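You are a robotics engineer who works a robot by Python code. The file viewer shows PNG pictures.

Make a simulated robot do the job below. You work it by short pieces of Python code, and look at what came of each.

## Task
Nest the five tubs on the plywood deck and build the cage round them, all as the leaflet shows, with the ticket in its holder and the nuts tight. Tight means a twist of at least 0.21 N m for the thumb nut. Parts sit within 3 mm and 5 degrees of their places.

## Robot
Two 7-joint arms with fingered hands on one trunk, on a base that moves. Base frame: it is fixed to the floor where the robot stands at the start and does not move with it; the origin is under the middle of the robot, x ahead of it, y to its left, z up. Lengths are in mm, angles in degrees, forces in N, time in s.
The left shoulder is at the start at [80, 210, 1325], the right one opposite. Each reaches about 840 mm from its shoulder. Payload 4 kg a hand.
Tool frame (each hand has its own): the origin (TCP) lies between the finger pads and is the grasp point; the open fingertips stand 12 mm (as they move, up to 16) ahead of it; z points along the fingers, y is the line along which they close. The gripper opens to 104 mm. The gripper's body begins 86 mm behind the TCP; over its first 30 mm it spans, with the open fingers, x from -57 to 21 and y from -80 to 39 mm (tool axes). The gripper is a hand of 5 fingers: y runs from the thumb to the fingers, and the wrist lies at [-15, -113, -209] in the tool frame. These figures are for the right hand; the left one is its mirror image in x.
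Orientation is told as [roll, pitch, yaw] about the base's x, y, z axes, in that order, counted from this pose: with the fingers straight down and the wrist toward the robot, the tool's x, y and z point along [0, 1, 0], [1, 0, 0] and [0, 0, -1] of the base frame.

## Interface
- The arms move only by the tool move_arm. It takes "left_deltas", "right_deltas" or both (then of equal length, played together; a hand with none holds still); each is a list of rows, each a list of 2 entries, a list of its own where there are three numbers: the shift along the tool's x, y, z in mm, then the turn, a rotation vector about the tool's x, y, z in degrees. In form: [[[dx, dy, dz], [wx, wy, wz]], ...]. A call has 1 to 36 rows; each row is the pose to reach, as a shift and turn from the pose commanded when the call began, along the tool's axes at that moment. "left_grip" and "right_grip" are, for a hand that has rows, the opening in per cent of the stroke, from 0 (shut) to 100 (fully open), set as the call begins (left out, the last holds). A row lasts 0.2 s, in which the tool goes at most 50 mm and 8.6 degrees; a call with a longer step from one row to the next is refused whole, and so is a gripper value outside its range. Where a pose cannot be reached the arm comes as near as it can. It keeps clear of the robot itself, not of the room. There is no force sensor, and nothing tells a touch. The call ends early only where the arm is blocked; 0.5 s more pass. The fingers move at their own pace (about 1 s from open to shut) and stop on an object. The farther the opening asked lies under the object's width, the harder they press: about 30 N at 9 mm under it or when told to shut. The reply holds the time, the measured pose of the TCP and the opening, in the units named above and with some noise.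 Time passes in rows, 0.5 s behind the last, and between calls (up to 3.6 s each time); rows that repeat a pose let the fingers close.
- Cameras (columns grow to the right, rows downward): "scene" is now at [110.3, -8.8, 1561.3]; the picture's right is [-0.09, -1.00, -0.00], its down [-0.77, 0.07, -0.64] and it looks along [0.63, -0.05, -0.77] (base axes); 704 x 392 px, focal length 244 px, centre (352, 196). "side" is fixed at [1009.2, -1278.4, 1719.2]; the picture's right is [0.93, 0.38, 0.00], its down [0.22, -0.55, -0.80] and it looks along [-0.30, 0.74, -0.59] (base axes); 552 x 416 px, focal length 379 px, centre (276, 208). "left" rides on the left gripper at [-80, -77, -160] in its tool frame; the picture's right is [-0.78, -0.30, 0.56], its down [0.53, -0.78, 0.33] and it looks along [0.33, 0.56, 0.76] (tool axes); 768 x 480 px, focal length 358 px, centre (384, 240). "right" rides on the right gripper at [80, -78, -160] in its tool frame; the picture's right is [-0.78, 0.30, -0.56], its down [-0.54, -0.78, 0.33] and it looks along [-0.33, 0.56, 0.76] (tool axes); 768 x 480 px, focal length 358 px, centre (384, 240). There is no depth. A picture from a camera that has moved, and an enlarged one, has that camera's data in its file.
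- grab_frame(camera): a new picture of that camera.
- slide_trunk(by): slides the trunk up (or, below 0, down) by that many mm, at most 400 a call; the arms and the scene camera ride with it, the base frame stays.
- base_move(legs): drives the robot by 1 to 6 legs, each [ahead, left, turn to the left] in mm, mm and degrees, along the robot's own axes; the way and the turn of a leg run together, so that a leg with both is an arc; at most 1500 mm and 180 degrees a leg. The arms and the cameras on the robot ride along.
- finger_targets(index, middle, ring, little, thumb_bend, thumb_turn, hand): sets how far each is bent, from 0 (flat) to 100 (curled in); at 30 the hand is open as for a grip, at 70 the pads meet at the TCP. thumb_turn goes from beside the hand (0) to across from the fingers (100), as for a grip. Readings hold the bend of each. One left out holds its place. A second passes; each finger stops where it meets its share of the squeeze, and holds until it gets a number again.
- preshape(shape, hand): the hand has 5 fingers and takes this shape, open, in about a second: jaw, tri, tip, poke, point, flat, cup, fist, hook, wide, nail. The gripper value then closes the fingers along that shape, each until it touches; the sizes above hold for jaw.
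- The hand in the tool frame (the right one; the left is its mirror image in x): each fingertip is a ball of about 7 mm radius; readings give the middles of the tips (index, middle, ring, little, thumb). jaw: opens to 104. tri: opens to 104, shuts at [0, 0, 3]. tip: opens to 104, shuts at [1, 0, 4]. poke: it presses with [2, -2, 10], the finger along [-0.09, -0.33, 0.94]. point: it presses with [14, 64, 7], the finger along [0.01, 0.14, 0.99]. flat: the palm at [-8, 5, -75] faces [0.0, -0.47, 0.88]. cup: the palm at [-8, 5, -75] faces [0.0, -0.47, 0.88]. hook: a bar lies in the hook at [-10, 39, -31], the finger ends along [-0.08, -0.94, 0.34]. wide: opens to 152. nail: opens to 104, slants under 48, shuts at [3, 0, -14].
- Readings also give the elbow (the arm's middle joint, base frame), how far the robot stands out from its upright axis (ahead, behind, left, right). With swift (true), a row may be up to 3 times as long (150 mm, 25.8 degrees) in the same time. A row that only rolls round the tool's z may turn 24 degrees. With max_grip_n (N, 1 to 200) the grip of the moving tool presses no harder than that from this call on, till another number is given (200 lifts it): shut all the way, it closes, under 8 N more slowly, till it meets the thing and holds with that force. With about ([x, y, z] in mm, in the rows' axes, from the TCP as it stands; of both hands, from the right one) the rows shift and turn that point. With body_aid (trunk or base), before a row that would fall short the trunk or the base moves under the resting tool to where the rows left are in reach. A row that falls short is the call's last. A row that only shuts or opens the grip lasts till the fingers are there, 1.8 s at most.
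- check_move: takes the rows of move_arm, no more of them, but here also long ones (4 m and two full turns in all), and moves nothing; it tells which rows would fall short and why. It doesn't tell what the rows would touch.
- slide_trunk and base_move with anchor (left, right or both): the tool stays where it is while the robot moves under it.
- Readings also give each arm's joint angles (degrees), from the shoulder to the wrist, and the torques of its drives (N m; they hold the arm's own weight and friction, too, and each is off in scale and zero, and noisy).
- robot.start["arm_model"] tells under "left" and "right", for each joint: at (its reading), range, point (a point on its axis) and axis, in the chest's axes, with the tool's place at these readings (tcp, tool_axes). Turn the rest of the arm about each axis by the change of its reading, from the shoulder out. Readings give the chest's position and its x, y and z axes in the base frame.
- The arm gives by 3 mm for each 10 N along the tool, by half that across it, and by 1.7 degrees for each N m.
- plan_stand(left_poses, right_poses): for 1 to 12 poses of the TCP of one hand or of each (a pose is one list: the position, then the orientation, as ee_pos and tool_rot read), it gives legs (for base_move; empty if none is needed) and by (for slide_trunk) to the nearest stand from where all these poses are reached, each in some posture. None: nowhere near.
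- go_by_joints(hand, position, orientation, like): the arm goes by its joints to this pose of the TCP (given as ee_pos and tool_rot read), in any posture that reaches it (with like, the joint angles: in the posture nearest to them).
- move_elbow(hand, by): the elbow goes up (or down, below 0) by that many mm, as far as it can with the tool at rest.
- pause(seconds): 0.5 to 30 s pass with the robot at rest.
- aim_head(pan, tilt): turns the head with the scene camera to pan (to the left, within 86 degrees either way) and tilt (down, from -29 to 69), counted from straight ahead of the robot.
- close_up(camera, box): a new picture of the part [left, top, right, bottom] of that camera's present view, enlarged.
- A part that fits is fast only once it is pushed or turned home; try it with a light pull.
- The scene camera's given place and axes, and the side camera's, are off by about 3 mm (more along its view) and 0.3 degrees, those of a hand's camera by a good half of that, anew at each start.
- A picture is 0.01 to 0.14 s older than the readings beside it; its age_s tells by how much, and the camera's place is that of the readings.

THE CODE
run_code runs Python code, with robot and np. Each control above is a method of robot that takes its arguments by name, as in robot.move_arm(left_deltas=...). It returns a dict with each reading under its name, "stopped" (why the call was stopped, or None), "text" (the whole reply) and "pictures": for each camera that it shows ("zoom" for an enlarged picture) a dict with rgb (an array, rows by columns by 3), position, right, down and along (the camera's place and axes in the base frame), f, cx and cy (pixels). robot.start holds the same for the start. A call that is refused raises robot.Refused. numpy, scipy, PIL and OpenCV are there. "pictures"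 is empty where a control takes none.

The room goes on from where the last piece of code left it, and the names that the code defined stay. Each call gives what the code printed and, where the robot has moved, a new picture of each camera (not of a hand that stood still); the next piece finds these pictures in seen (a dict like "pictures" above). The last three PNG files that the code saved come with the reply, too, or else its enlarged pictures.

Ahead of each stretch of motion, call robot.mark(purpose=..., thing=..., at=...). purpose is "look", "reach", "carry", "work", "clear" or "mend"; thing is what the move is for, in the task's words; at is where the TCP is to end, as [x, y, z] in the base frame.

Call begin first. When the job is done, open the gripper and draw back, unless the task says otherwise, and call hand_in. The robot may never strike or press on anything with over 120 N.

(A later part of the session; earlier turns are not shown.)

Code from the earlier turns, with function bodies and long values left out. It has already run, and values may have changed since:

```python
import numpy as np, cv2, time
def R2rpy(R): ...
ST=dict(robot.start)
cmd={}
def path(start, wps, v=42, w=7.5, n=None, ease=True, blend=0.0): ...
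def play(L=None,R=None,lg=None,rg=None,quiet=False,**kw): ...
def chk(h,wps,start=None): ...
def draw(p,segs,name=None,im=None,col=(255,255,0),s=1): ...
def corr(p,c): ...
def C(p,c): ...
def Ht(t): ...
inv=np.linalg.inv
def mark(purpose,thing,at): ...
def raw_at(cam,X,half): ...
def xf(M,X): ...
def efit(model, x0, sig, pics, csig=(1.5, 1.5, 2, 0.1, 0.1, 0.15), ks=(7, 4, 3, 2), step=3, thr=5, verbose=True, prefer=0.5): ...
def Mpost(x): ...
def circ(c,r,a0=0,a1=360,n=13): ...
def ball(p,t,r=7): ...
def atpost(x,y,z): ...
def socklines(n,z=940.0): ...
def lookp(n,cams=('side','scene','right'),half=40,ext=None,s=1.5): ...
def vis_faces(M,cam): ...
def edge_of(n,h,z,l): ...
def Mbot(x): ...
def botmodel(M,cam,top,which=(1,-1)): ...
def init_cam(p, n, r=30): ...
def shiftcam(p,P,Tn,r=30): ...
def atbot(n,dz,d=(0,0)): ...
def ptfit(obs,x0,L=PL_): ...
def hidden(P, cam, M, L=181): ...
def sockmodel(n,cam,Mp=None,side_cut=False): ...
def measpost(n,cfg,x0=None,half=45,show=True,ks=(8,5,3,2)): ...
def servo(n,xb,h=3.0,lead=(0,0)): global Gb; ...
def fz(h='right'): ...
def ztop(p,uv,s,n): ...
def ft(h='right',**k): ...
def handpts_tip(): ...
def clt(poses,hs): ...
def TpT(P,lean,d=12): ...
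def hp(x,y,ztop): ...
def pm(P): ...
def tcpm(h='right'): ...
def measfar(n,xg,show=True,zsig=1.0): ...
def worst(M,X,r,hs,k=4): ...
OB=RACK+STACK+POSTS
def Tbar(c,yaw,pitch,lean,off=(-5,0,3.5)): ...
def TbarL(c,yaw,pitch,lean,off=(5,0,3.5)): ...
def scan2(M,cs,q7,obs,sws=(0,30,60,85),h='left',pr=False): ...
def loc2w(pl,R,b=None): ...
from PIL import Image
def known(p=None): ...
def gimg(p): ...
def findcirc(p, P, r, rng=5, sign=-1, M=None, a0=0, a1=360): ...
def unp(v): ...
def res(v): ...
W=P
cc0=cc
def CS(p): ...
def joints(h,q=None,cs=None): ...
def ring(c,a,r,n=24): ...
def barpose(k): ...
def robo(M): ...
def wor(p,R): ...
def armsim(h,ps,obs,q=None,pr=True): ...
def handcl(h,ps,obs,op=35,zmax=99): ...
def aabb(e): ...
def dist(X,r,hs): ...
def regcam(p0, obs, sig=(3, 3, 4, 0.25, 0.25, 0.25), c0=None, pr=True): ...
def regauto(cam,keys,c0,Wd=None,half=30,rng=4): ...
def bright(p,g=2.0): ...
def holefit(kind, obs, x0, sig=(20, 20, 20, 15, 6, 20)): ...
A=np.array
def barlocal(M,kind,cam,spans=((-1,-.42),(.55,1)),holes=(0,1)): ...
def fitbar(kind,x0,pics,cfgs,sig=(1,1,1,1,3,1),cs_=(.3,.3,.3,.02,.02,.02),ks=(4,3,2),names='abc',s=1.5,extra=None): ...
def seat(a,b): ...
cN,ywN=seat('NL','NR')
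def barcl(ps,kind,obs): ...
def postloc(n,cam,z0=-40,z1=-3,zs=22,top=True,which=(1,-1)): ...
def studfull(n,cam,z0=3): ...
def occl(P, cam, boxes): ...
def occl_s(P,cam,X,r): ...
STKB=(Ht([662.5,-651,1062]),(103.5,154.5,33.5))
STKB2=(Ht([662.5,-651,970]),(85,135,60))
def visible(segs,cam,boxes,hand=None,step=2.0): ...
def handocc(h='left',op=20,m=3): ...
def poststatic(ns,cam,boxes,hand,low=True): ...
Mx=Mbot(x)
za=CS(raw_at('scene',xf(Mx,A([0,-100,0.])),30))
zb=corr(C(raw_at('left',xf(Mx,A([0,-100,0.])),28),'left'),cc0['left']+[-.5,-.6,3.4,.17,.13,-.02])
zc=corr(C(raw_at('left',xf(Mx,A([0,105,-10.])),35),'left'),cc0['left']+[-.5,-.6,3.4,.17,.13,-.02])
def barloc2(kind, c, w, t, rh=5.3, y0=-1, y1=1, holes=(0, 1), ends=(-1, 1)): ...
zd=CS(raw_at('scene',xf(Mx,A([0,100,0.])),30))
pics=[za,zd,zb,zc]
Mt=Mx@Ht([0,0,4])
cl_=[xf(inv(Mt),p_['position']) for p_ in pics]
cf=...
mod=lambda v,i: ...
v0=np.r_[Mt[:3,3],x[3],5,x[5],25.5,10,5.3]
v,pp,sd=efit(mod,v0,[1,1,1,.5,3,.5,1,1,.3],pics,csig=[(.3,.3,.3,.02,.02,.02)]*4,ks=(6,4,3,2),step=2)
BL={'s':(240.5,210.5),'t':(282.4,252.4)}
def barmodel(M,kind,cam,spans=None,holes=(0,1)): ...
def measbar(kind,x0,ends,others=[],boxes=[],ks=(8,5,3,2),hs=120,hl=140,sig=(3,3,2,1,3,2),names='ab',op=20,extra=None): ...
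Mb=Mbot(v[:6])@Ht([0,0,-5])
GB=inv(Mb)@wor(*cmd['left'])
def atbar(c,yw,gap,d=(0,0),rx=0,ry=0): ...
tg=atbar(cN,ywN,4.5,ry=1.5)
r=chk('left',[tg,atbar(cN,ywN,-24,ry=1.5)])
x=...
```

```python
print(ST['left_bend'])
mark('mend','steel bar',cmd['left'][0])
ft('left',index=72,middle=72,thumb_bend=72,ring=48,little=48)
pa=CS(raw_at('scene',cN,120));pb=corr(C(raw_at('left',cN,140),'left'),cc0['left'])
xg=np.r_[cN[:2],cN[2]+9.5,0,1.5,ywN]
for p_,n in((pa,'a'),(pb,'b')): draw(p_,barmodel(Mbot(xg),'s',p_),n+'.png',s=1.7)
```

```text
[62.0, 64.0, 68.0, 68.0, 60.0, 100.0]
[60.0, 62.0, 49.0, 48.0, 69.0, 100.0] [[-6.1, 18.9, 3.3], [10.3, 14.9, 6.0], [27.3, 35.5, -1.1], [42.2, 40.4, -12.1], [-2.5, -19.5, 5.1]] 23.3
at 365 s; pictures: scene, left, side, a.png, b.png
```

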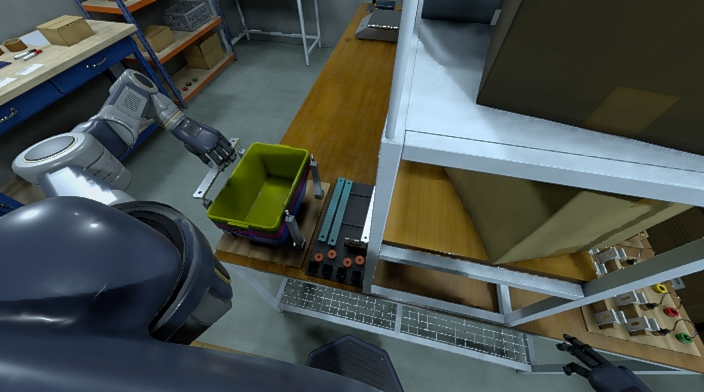

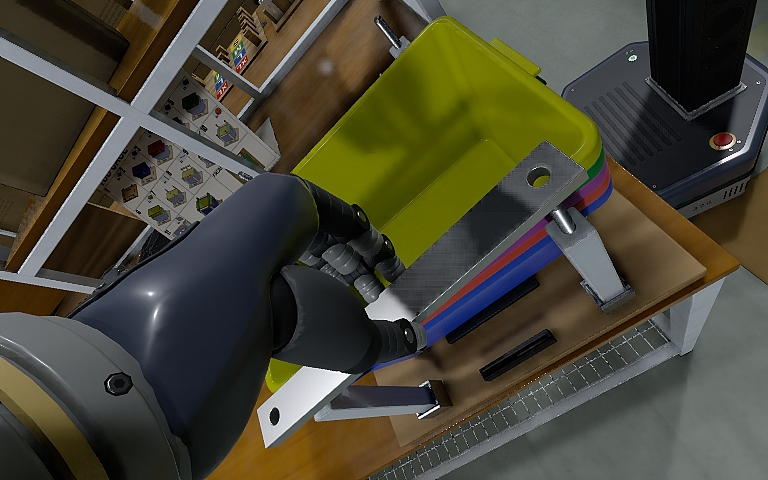

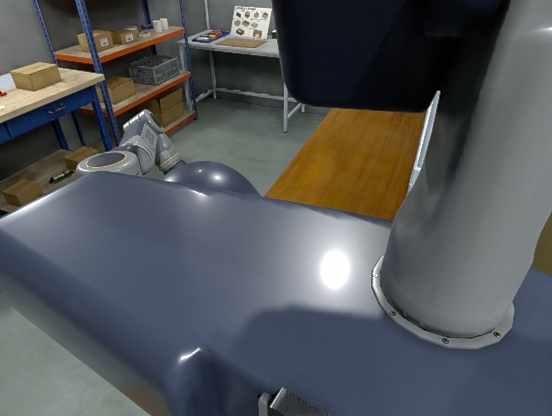

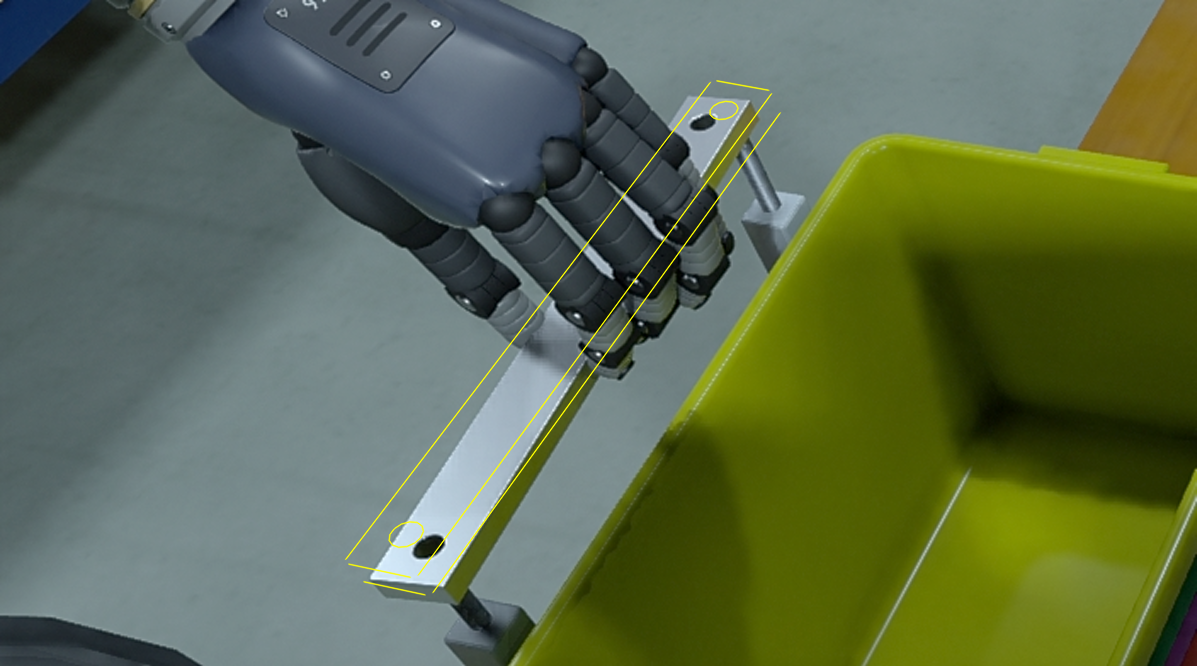

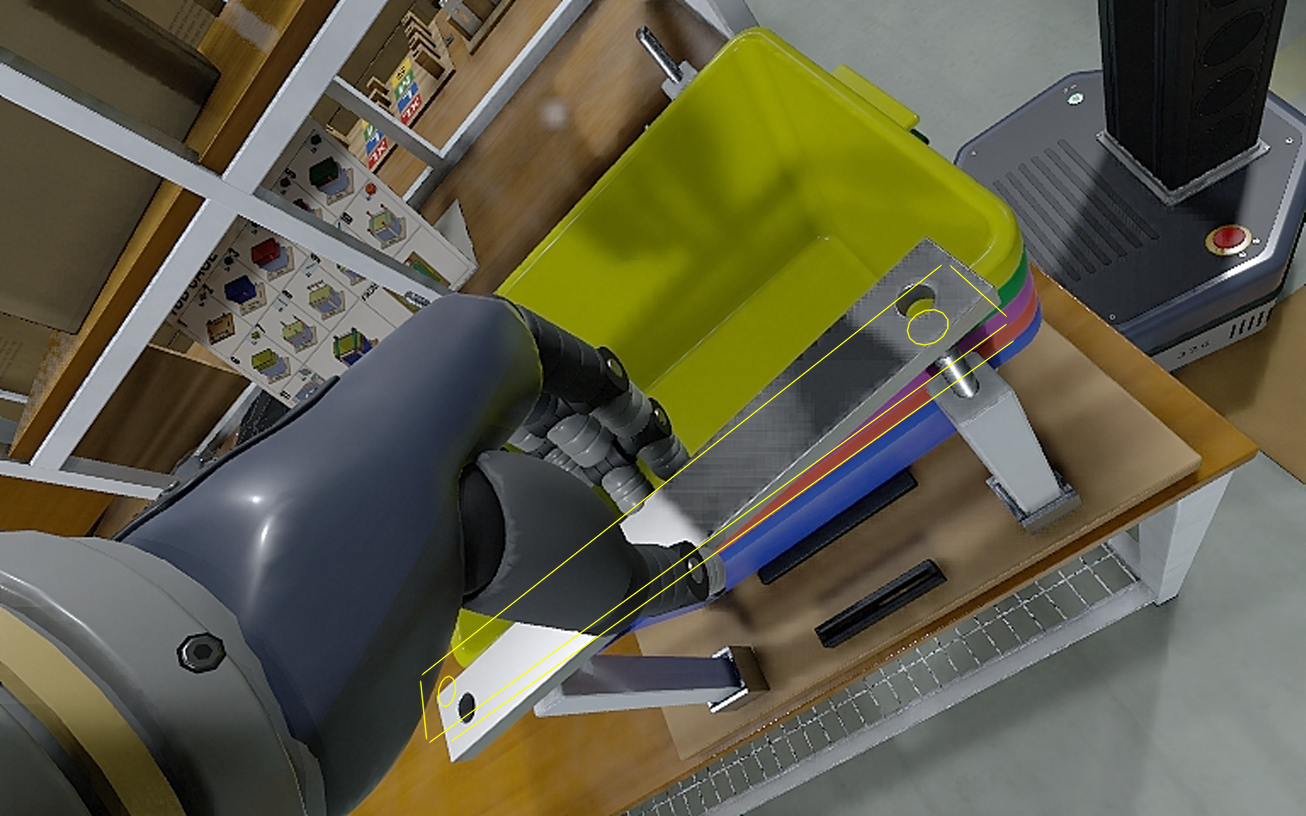

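```python
obs=[(pa,[0,-105.25,5],A([429,547])/1.7),(pa,[0,105.25,5],A([703,122])/1.7),(pb,[0,-105.25,5],A([915,302])/1.7),(pb,[0,105.25,5],A([467,708])/1.7)]
x=holefit('s',obs,xg*[1,1,1,1,0,1]+[0,0,0,0,-3,0],sig=(10,10,4,3,1,10));print(x.round(1))
x=measbar('s',x,('NL','NR'),['FL','FR'],sig=(2,2,2,1,5,1))
```

```text
[-0.1  0.3  0.9  0.   0.4 -0.6 -0.5  1.1  0.1 -0.3 -0.7 -0.3  0.   0.5]
[ 537.  -654.  1133.6   -1.    -3.     4.7]
n [140, 284] of [186, 354] med px 0.20 cam [[0.14, 0.21, -0.61, -0.01, -0.01, 0.01], [0.52, 0.37, -0.31, -0.18, -0.03, -0.05]]
n [135, 288] of [183, 354] med px 0.19 cam [[0.26, 0.04, 0.03, -0.0, -0.01, -0.01], [0.2, -0.02, 0.12, -0.01, -0.03, -0.02]]
NL hole - stud [-9.01, -3.46, -0.75]
NR hole - stud [9.1, -2.62, 3.22]
pose [536.23, -654.01, 1133.15, -1.08, -1.18, 4.76] sd [0.33, 0.24, 0.66, 0.11, 0.53, 0.09]
at 365 s; pictures: a.png, b.png
```

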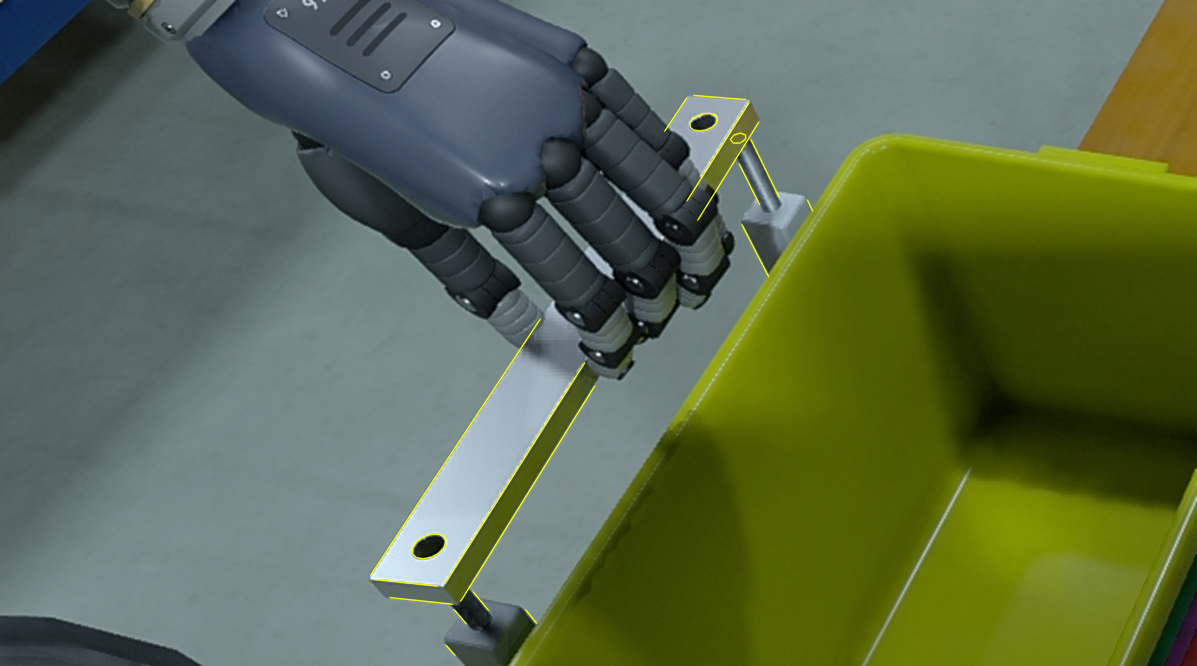

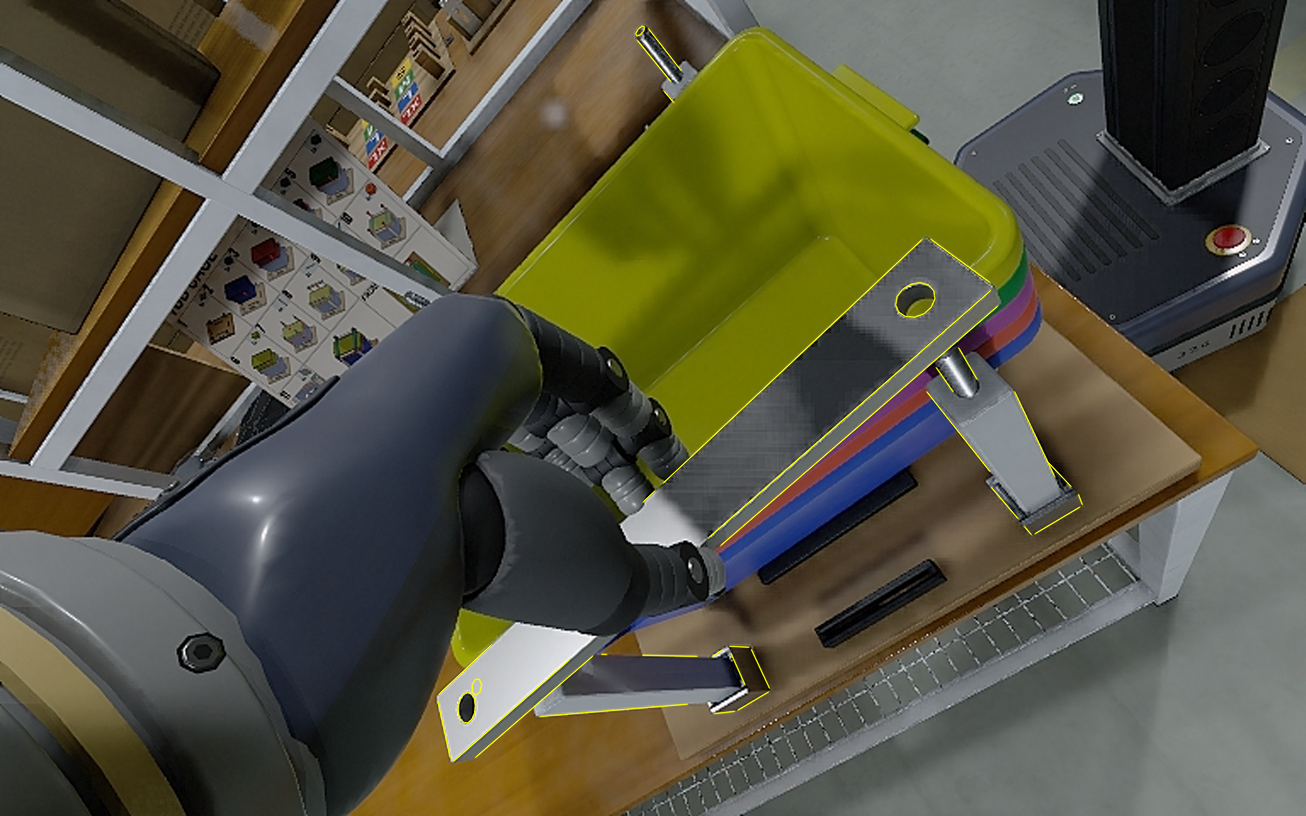

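```python
GB=inv(Mbot(x))@wor(*cmd['left'])
mark('carry','steel bar',atbar(cN,ywN,-24)[0])
tg=atbar(cN,ywN,3.5);p,R=cmd['left']
play(L=[(p+[0,0,3.5],R)]+path((p+[0,0,3.5],R),[tg],20,3,n=2));print(ST['left_fingertips'],ST['left_bend'])
x=measbar('s',np.r_[cN[:2],cN[2]+8.5,0,0,ywN],('NL','NR'),['FL','FR'])
```

```text
left pos [534.8, -660.3, 1142.0] rot [3.6, 0.9, -9.6] w 23.3 | cmd [ 537.3 -660.4 1140.8] [ 3.4  1.  -9.7] q [68.0, 82.9, -91.2, 24.4, 117.0, -105.4, -132.3] elbow [574.7, -899.6, 1391.3]
[[-5.7, 19.9, 4.0], [10.3, 14.9, 6.0], [27.1, 36.5, 0.0], [42.2, 40.4, -12.1], [-2.5, -19.5, 5.1]] [60.0, 62.0, 49.0, 48.0, 71.0, 100.0]
n [128, 257] of [180, 344] med px 0.18 cam [[0.11, 0.02, -0.5, -0.0, -0.01, 0.01], [0.45, 0.39, -1.04, -0.22, 0.03, 0.05]]
n [129, 237] of [189, 349] med px 0.16 cam [[0.2, 0.04, -0.03, 0.0, -0.01, -0.02], [0.16, -0.11, 0.08, -0.02, -0.02, 0.0]]
NL hole - stud [-2.49, -1.05, 0.73]
NR hole - stud [-0.38, -0.95, 2.14]
pose [534.74, -652.02, 1133.35, -0.38, -1.44, 0.38] sd [0.34, 0.32, 0.65, 0.12, 0.56, 0.09]
at 366 s; pictures: scene, left, side, a.png, b.png
```

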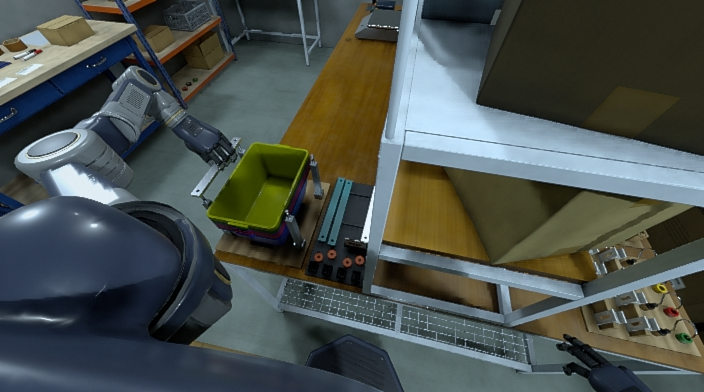

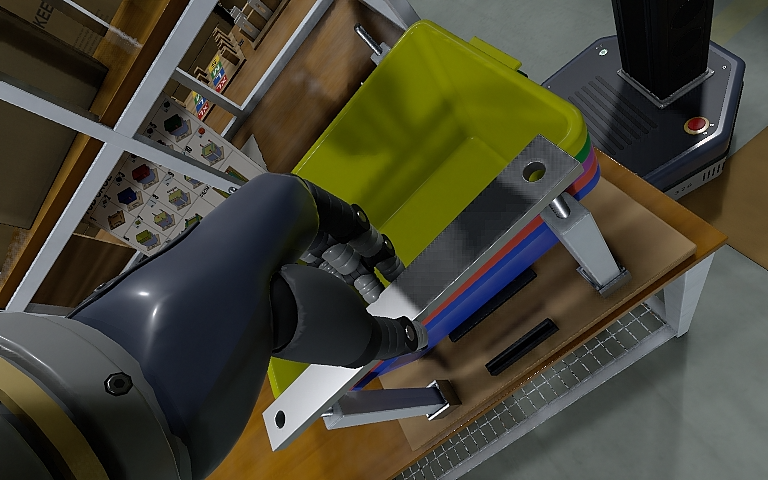

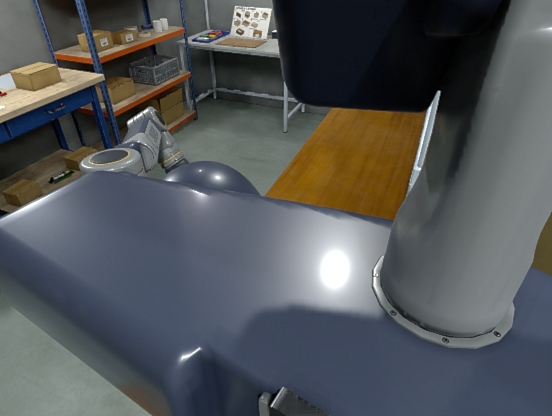

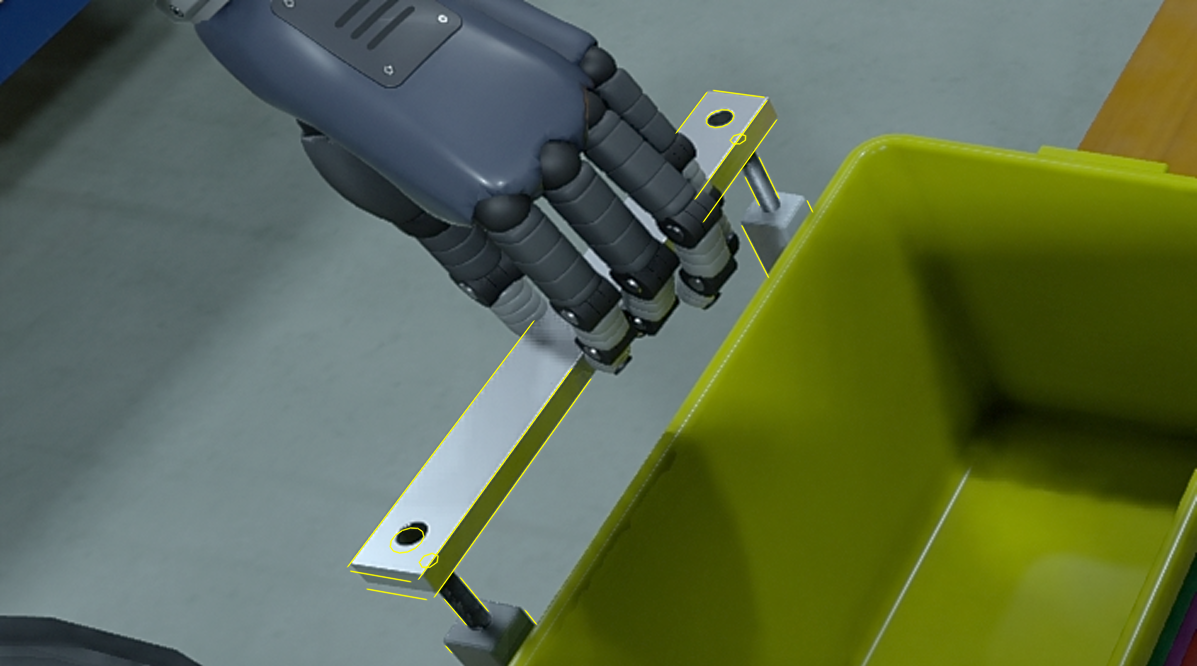

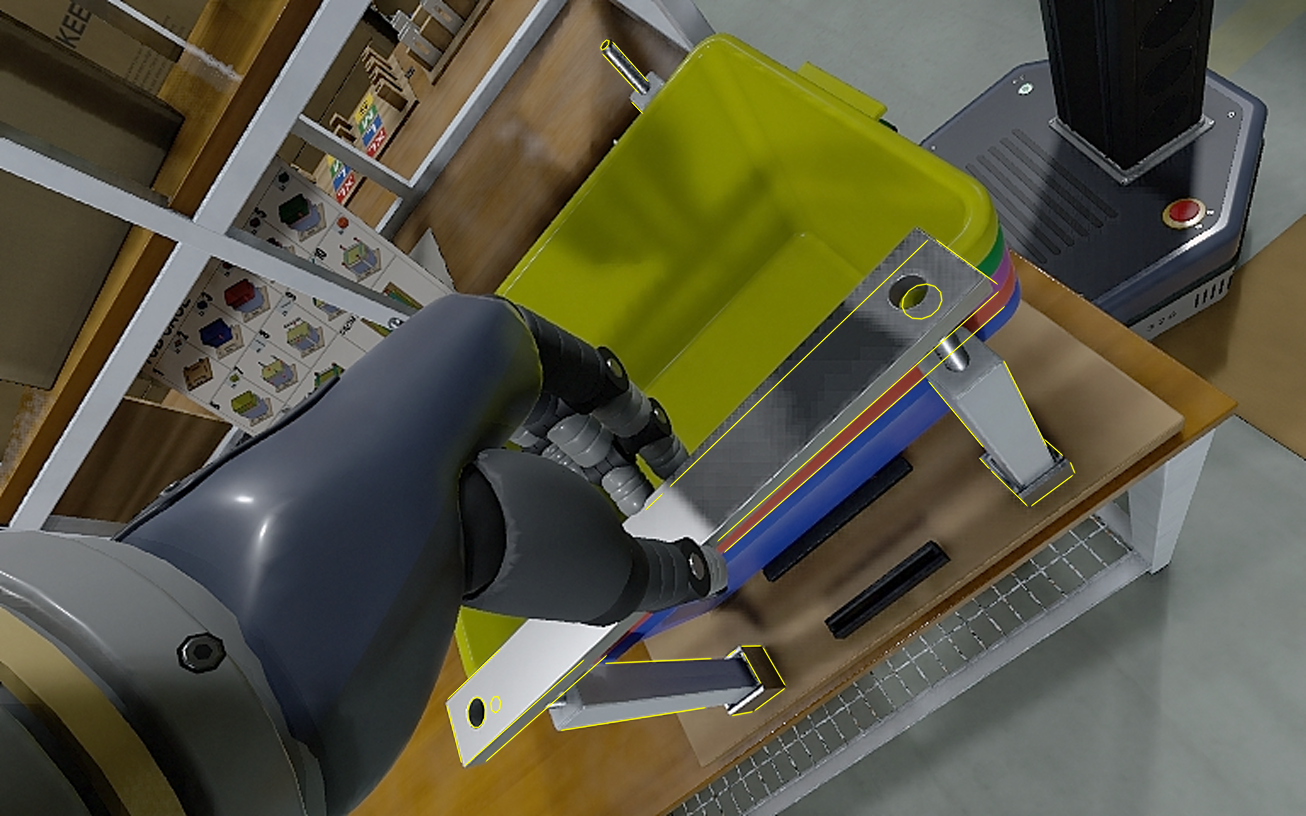

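```python
def tile(p,uv,sc,lab,half=12):
    t=np.linspace(-half*sc,half*sc,130);X_,Y_=np.meshgrid(t+uv[0]-.5,t+uv[1]-.5)
    im=cv2.remap(p['rgb'],X_.astype('float32'),Y_.astype('float32'),cv2.INTER_CUBIC).copy();cv2.drawMarker(im,(65,65),(255,0,255),cv2.MARKER_CROSS,6);cv2.putText(im,lab,(2,12),0,.45,(255,0,255));return im
def initbar(kind,xg,rng=9,use=(('scene',0),('scene',1),('left',0),('left',1)),sig=(8,8,3,2,.5,6)):
    M=Mbot(xg);obs=[];tl=[]
    for cam,j in use:
        X=A([0,(1-2*j)*BL[kind][1]/2,5]);P=xf(M,X);p=corr(C(raw_at(cam,P,30),cam),cc0[cam]);uv,s=findcirc(p,P,5.1,rng=rng,sign=-1,M=M);obs.append((p,X,uv))
        tl.append(tile(p,uv,p['f']/((P-p['position'])@p['along']),cam[:2]+str(j)))
    Image.fromarray(np.hstack(tl)).save('c.png');return holefit(kind,obs,xg,sig)
cc0['left']=cc0['left']+[.5,.3,-.5,-.2,0,0]
x=initbar('s',x);print(x.round(1))
x=measbar('s',x,('NL','NR'),['FL','FR'],sig=(2,2,2,1,5,1),ks=(5,3,2))
```

```text
[ 0.9 -0.3  0.1  0.   0.   1.   0.7 -0.6  0.2  0.1  0.5 -0.6  0.   0.2]
[ 536.5 -651.2 1134.7   -1.5   -1.4    1.4]
n [147, 308] of [184, 357] med px 0.15 cam [[0.38, 0.21, -0.53, 0.0, -0.0, -0.0], [0.06, 0.14, -0.54, -0.02, 0.01, 0.04]]
n [144, 306] of [184, 358] med px 0.14 cam [[0.29, 0.11, -0.46, -0.0, -0.01, 0.0], [0.17, 0.17, -0.06, 0.03, -0.02, 0.01]]
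NL hole - stud [-2.56, -0.54, 0.29]
NR hole - stud [2.94, -0.33, 5.5]
pose [536.37, -651.38, 1134.81, -1.42, -1.37, 1.33] sd [0.32, 0.24, 0.61, 0.11, 0.49, 0.09]
at 366 s; pictures: c.png, a.png, b.png
```

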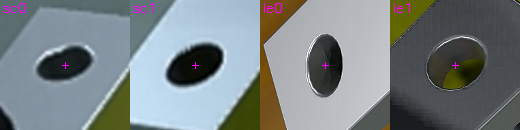

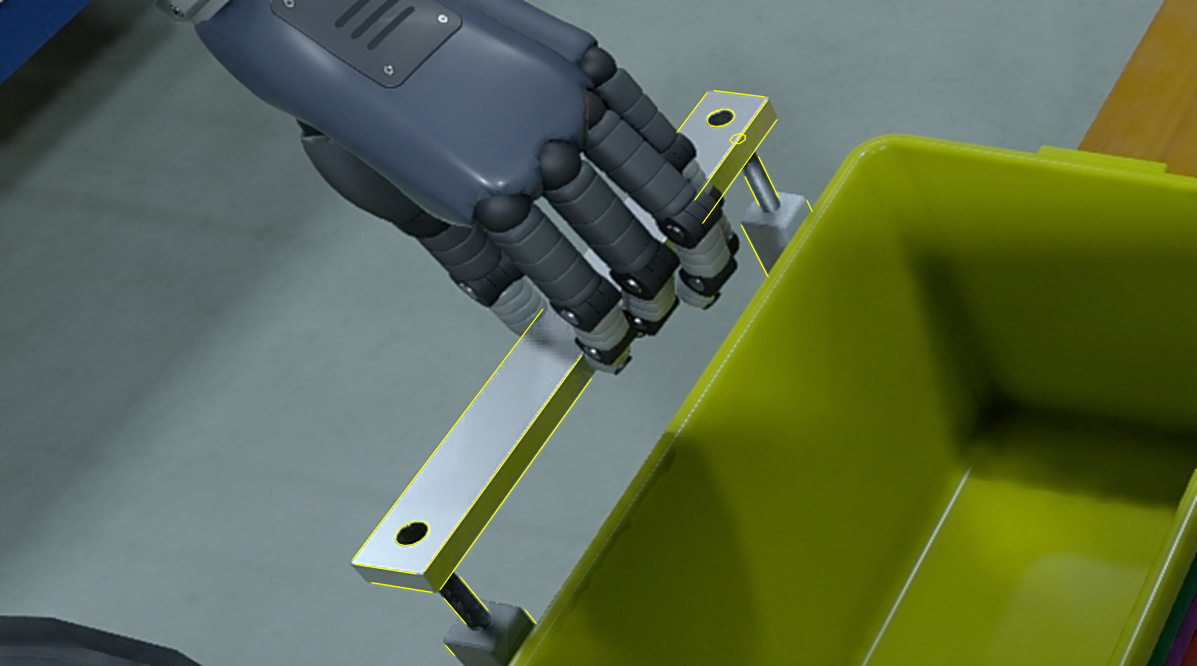

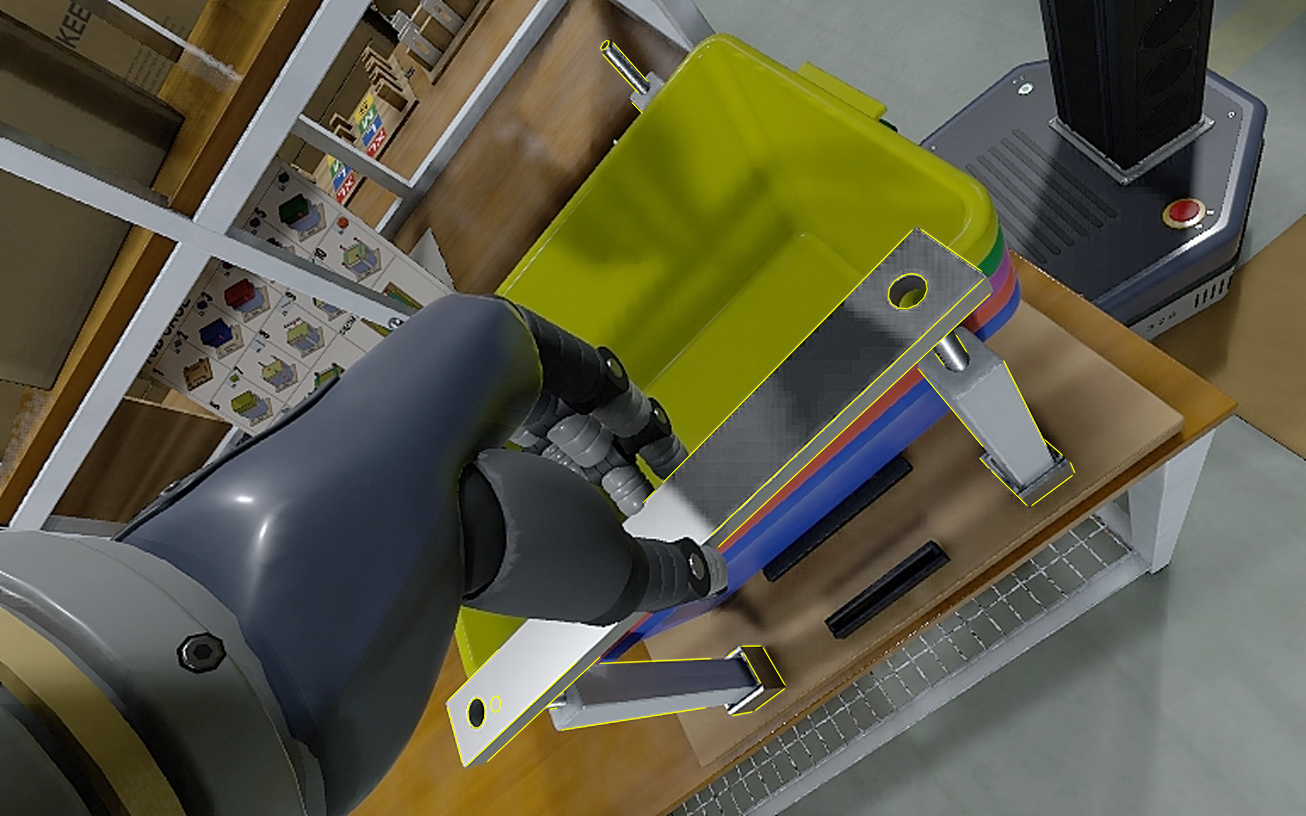

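```python
GB=inv(Mbot(x))@wor(*cmd['left'])
t1=atbar(cN,ywN+1.0,4.0,rx=0.3,ry=-1.4);t2=atbar(cN,ywN-0.1,3.2,d=(0,-0.2),rx=0.3,ry=-1.4)
play(L=[t1,t2]);print(ST['left_fingertips'],ST['left_bend'])
x=initbar('s',np.r_[cN[:2],cN[2]+7.5,-.5,-1.4,ywN],rng=6);print(x.round(1))
x=measbar('s',x,('NL','NR'),['FL','FR'],sig=(2,2,2,1,5,1),ks=(5,3,2))
```

```text
left pos [534.1, -662.3, 1141.4] rot [5.3, 1.3, -11.1] w 23.3 | cmd [ 537.1 -660.6 1140.9] [  5.1   1.3 -11.3] q [69.0, 82.8, -90.8, 25.9, 116.7, -104.8, -133.8] elbow [574.2, -906.9, 1390.3]
[[-5.7, 19.9, 4.0], [10.3, 14.9, 6.0], [27.1, 36.5, 0.0], [42.2, 40.4, -12.1], [-2.5, -19.5, 5.1]] [60.0, 62.0, 49.0, 48.0, 71.0, 100.0]
[ 0.5  0.5 -0.4  0.5 -0.6  0.8 -0.3 -0.1 -0.1 -0.  -0.   0.4 -0.   0. ]
[ 535.6 -651.3 1134.3    0.3   -1.4   -0.1]
n [132, 298] of [192, 349] med px 0.18 cam [[0.47, 0.43, -0.38, 0.0, -0.0, -0.03], [-0.27, 0.19, -0.43, 0.06, -0.02, 0.06]]
n [127, 295] of [185, 352] med px 0.18 cam [[0.29, 0.02, -0.33, 0.01, -0.01, -0.02], [0.11, 0.05, -0.08, 0.01, -0.02, 0.01]]
NL hole - stud [-0.44, -0.52, 3.27]
NR hole - stud [0.03, -0.43, 1.62]
pose [535.96, -651.57, 1134.36, 0.45, -1.5, -0.08] sd [0.32, 0.25, 0.61, 0.11, 0.55, 0.08]
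at 367 s; pictures: scene, side, c.png, a.png, b.png
```

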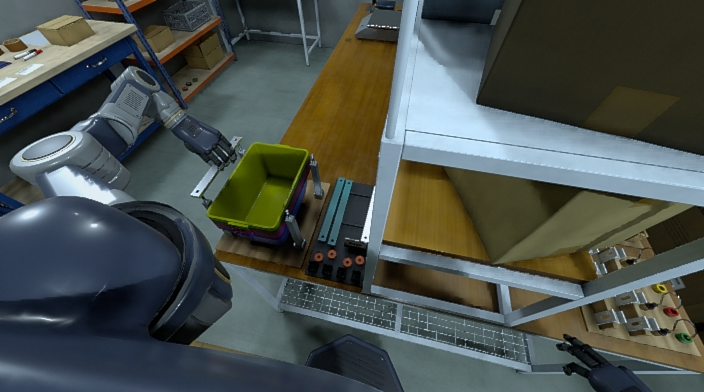

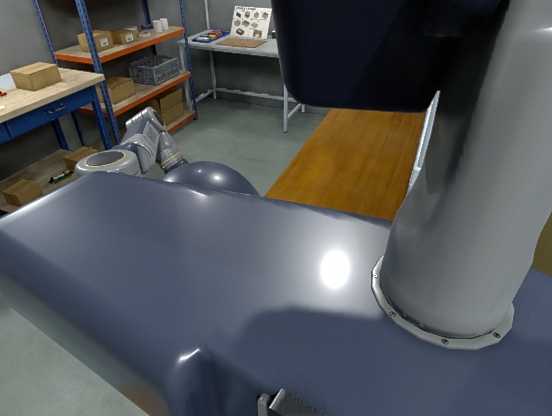

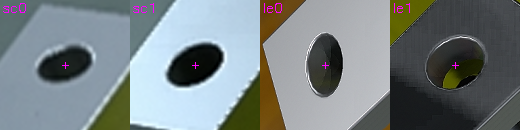

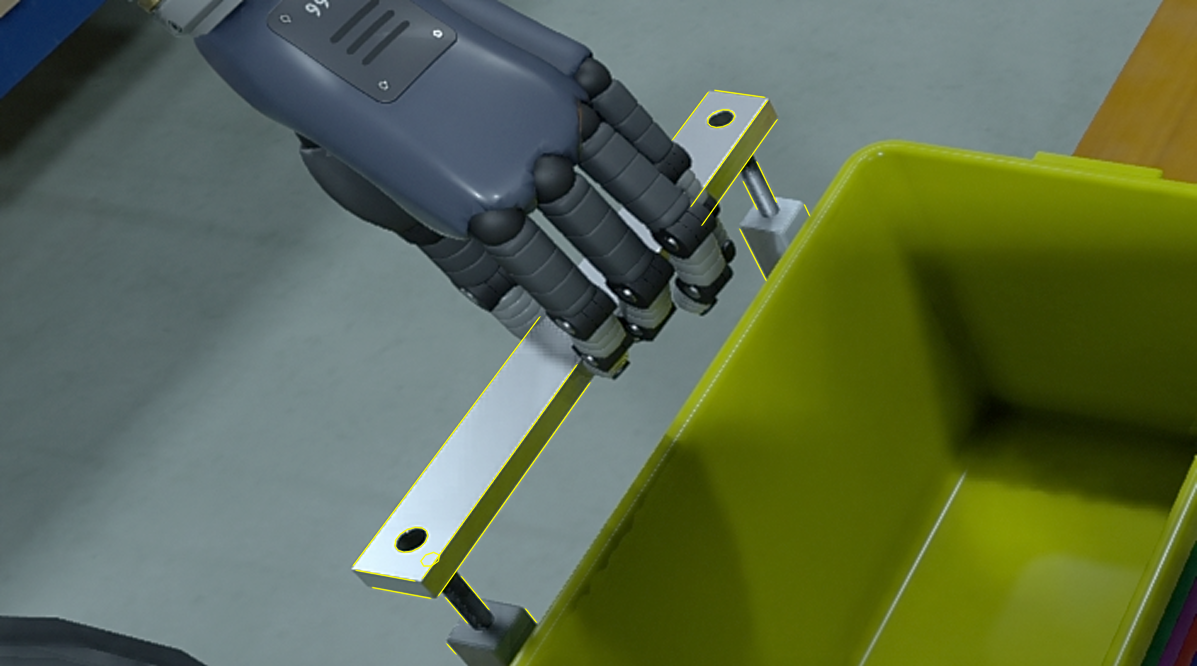

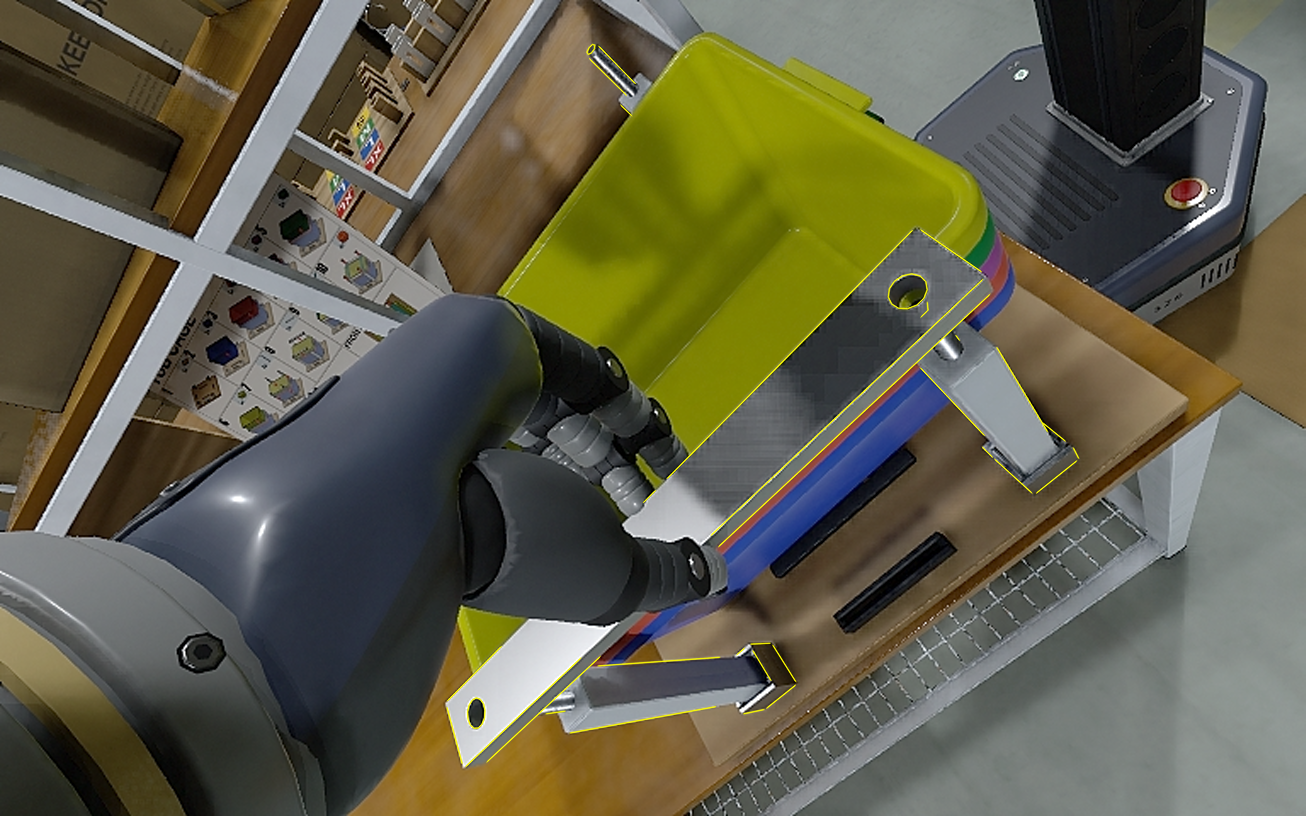

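```python
GB=inv(Mbot(x))@wor(*cmd['left']);p,R=cmd['left']
play(L=[(p+[0.2,0.3,-2.5],R),(p+[0.2,0.3,-5.5],R),(p+[0.2,0.3,-9],R)]);print(fz('left'),ST['left_fingertips'])
xg=x+[0.2,0.3,-9,0,0,0]
x=measbar('s',xg,('NL','NR'),['FL','FR'],sig=(2,2,2,1,5,1),ks=(6,3,2))
```

```text
left pos [535.6, -659.7, 1132.7] rot [5.3, 1.3, -11.1] w 23.3 | cmd [ 537.3 -660.3 1131.9] [  5.1   1.3 -11.3] q [68.5, 81.9, -90.7, 25.1, 116.1, -104.2, -134.5] elbow [573.3, -907.7, 1386.3]
 tq [-0.67, 16.96, 1.9, 1.11, 0.5, -0.85, -0.07] defl [-1.7, 0.6, 0.8] [[-5.7, 19.9, 4.0], [10.3, 14.9, 6.0], [27.1, 36.5, 0.0], [42.2, 40.4, -12.1], [-2.5, -19.5, 5.1]]
n [133, 299] of [188, 360] med px 0.17 cam [[0.49, 0.33, -0.91, -0.0, 0.0, 0.01], [-0.33, 0.09, -0.62, -0.01, 0.02, 0.13]]
n [143, 304] of [188, 362] med px 0.17 cam [[0.38, 0.11, -0.48, 0.01, -0.0, -0.01], [0.01, -0.13, 0.03, -0.02, -0.0, 0.0]]
NL hole - stud [0.31, 0.5, -6.21]
NR hole - stud [0.95, 0.59, -6.82]
pose [536.82, -650.53, 1125.4, 0.17, -1.21, -0.03] sd [0.25, 0.23, 0.39, 0.1, 0.5, 0.08]
at 368 s; pictures: scene, left, side, a.png, b.png
```

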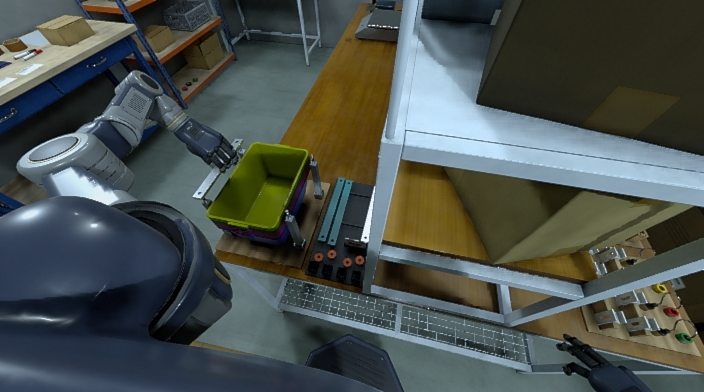

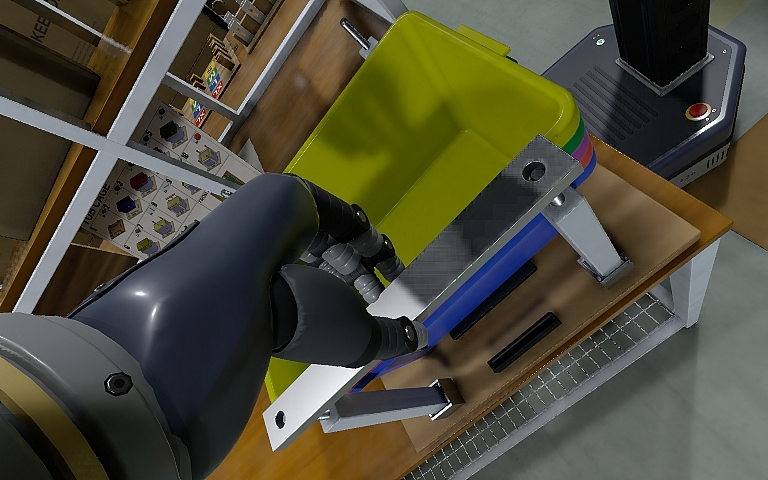

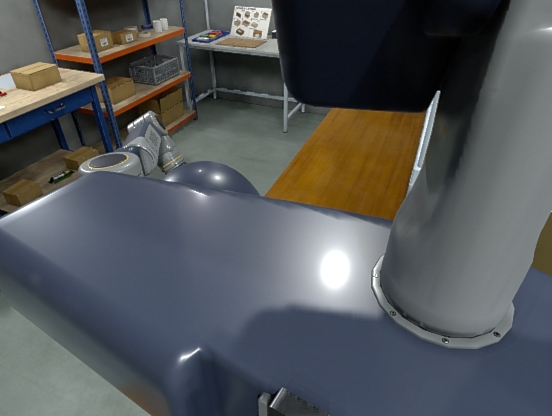

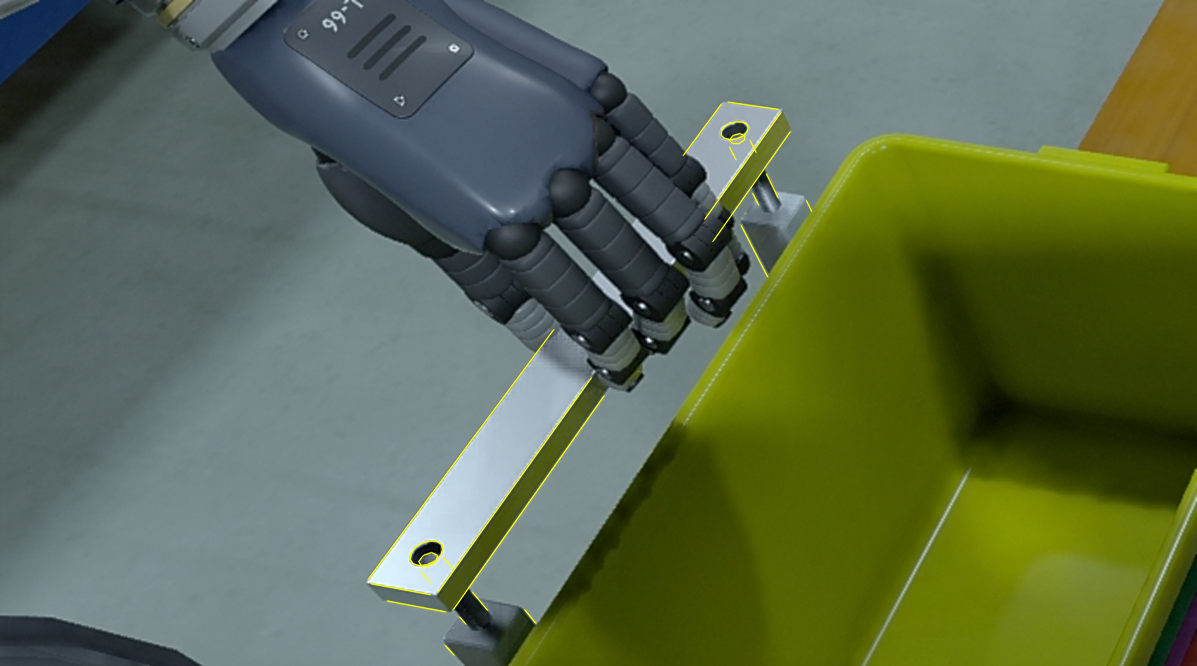

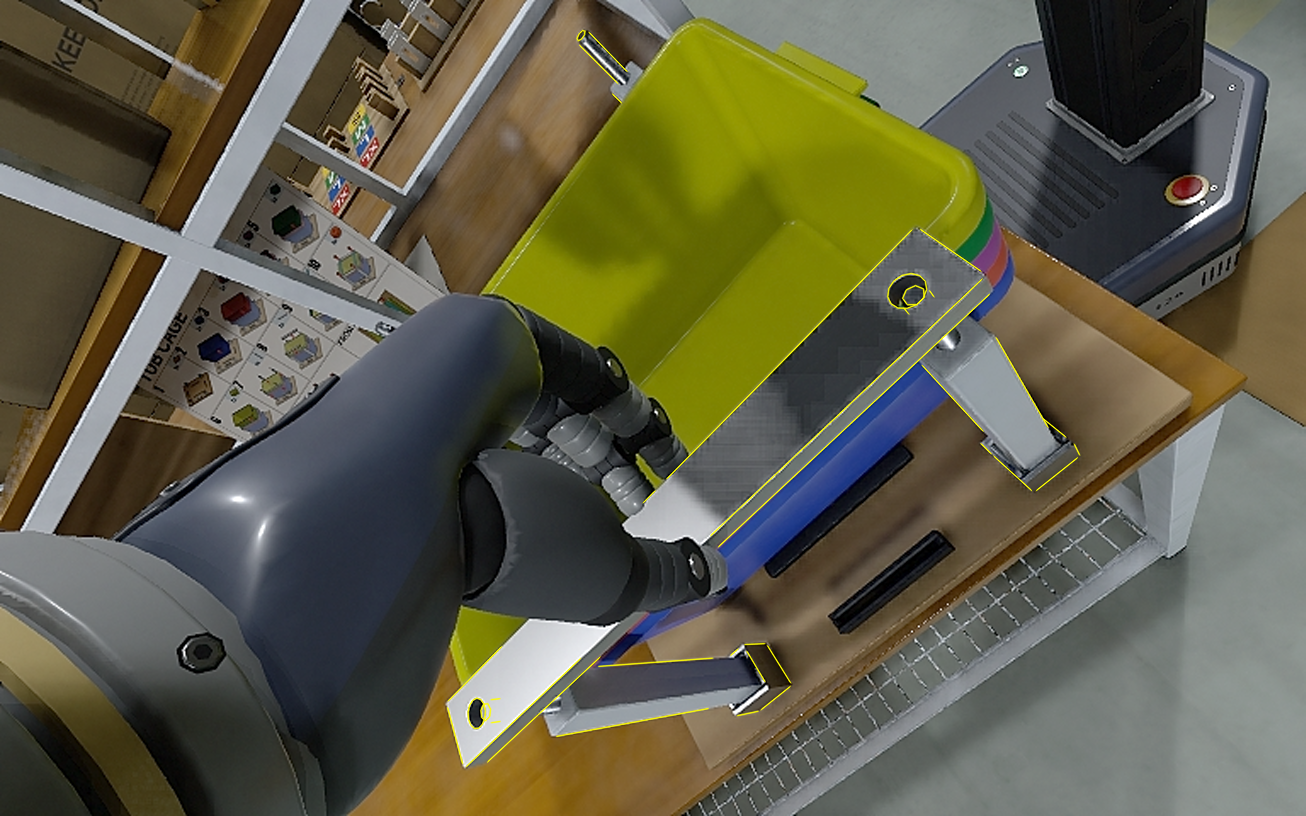

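```python
GB=inv(Mbot(x))@wor(*cmd['left']);p,R=cmd['left']
tb=xf(GB,np.array(ST['left_fingertips']));print(tb.round(1))
dz=(1094.5+7+2.5)-(x[2]+tb[:3,2].min());print(dz)
play(L=[(p+[-0.5*k/3,-0.4*k/3,dz*k/3],R) for k in(1,2,3)]);print(fz('left'))
mark('clear','steel bar',p+[0,0,40])
ft('left',index=54,middle=54,thumb_bend=54,ring=30,little=35)
x=measbar('s',np.r_[cN[:2],1095.5,0,0,ywN],('NL','NR'),['FL','FR'],sig=(2,2,2,1,3,1),ks=(6,3,2),op=40)
```

```text
[[ 18.9 -17.6   4.8]
 [ 17.1  -0.8   4.3]
 [ 41.8  10.9  10.8]
 [ 48.9  23.8  23.9]
 [-19.1  -6.7   5.7]]
-25.745156267367975
left pos [534.8, -661.5, 1108.1] rot [5.3, 1.3, -11.1] w 23.3 | cmd [ 536.8 -660.7 1106.2] [  5.1   1.3 -11.3] q [67.2, 79.4, -90.6, 22.1, 114.7, -102.8, -137.0] elbow [578.2, -898.5, 1371.1]
 tq [-1.05, 16.8, 1.91, 1.16, 0.52, -0.87, -0.04] defl [-2.0, -0.8, 1.9]
[52.0, 56.0, 30.0, 35.0, 39.0, 100.0] [[-7.8, 30.4, 5.0], [11.1, 21.9, 7.2], [27.8, 59.7, 0.4], [43.2, 52.8, -17.6], [4.3, -40.1, 4.0]] 56.8
n [147, 284] of [190, 363] med px 0.18 cam [[-0.43, 0.07, -0.73, 0.0, -0.02, -0.02], [0.26, 1.2, -0.73, -0.13, 0.11, 0.18]]
n [137, 282] of [192, 362] med px 0.17 cam [[0.18, -0.07, -0.37, 0.01, -0.0, -0.01], [-0.07, 0.19, -0.18, 0.04, 0.02, 0.05]]
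NL hole - stud [0.85, 0.75, -36.14]
NR hole - stud [-1.03, 0.86, -35.77]
pose [536.3, -650.25, 1095.96, -0.1, 1.13, -0.71] sd [0.22, 0.22, 0.38, 0.11, 0.56, 0.08]
at 370 s; pictures: scene, left, side, a.png, b.png
```

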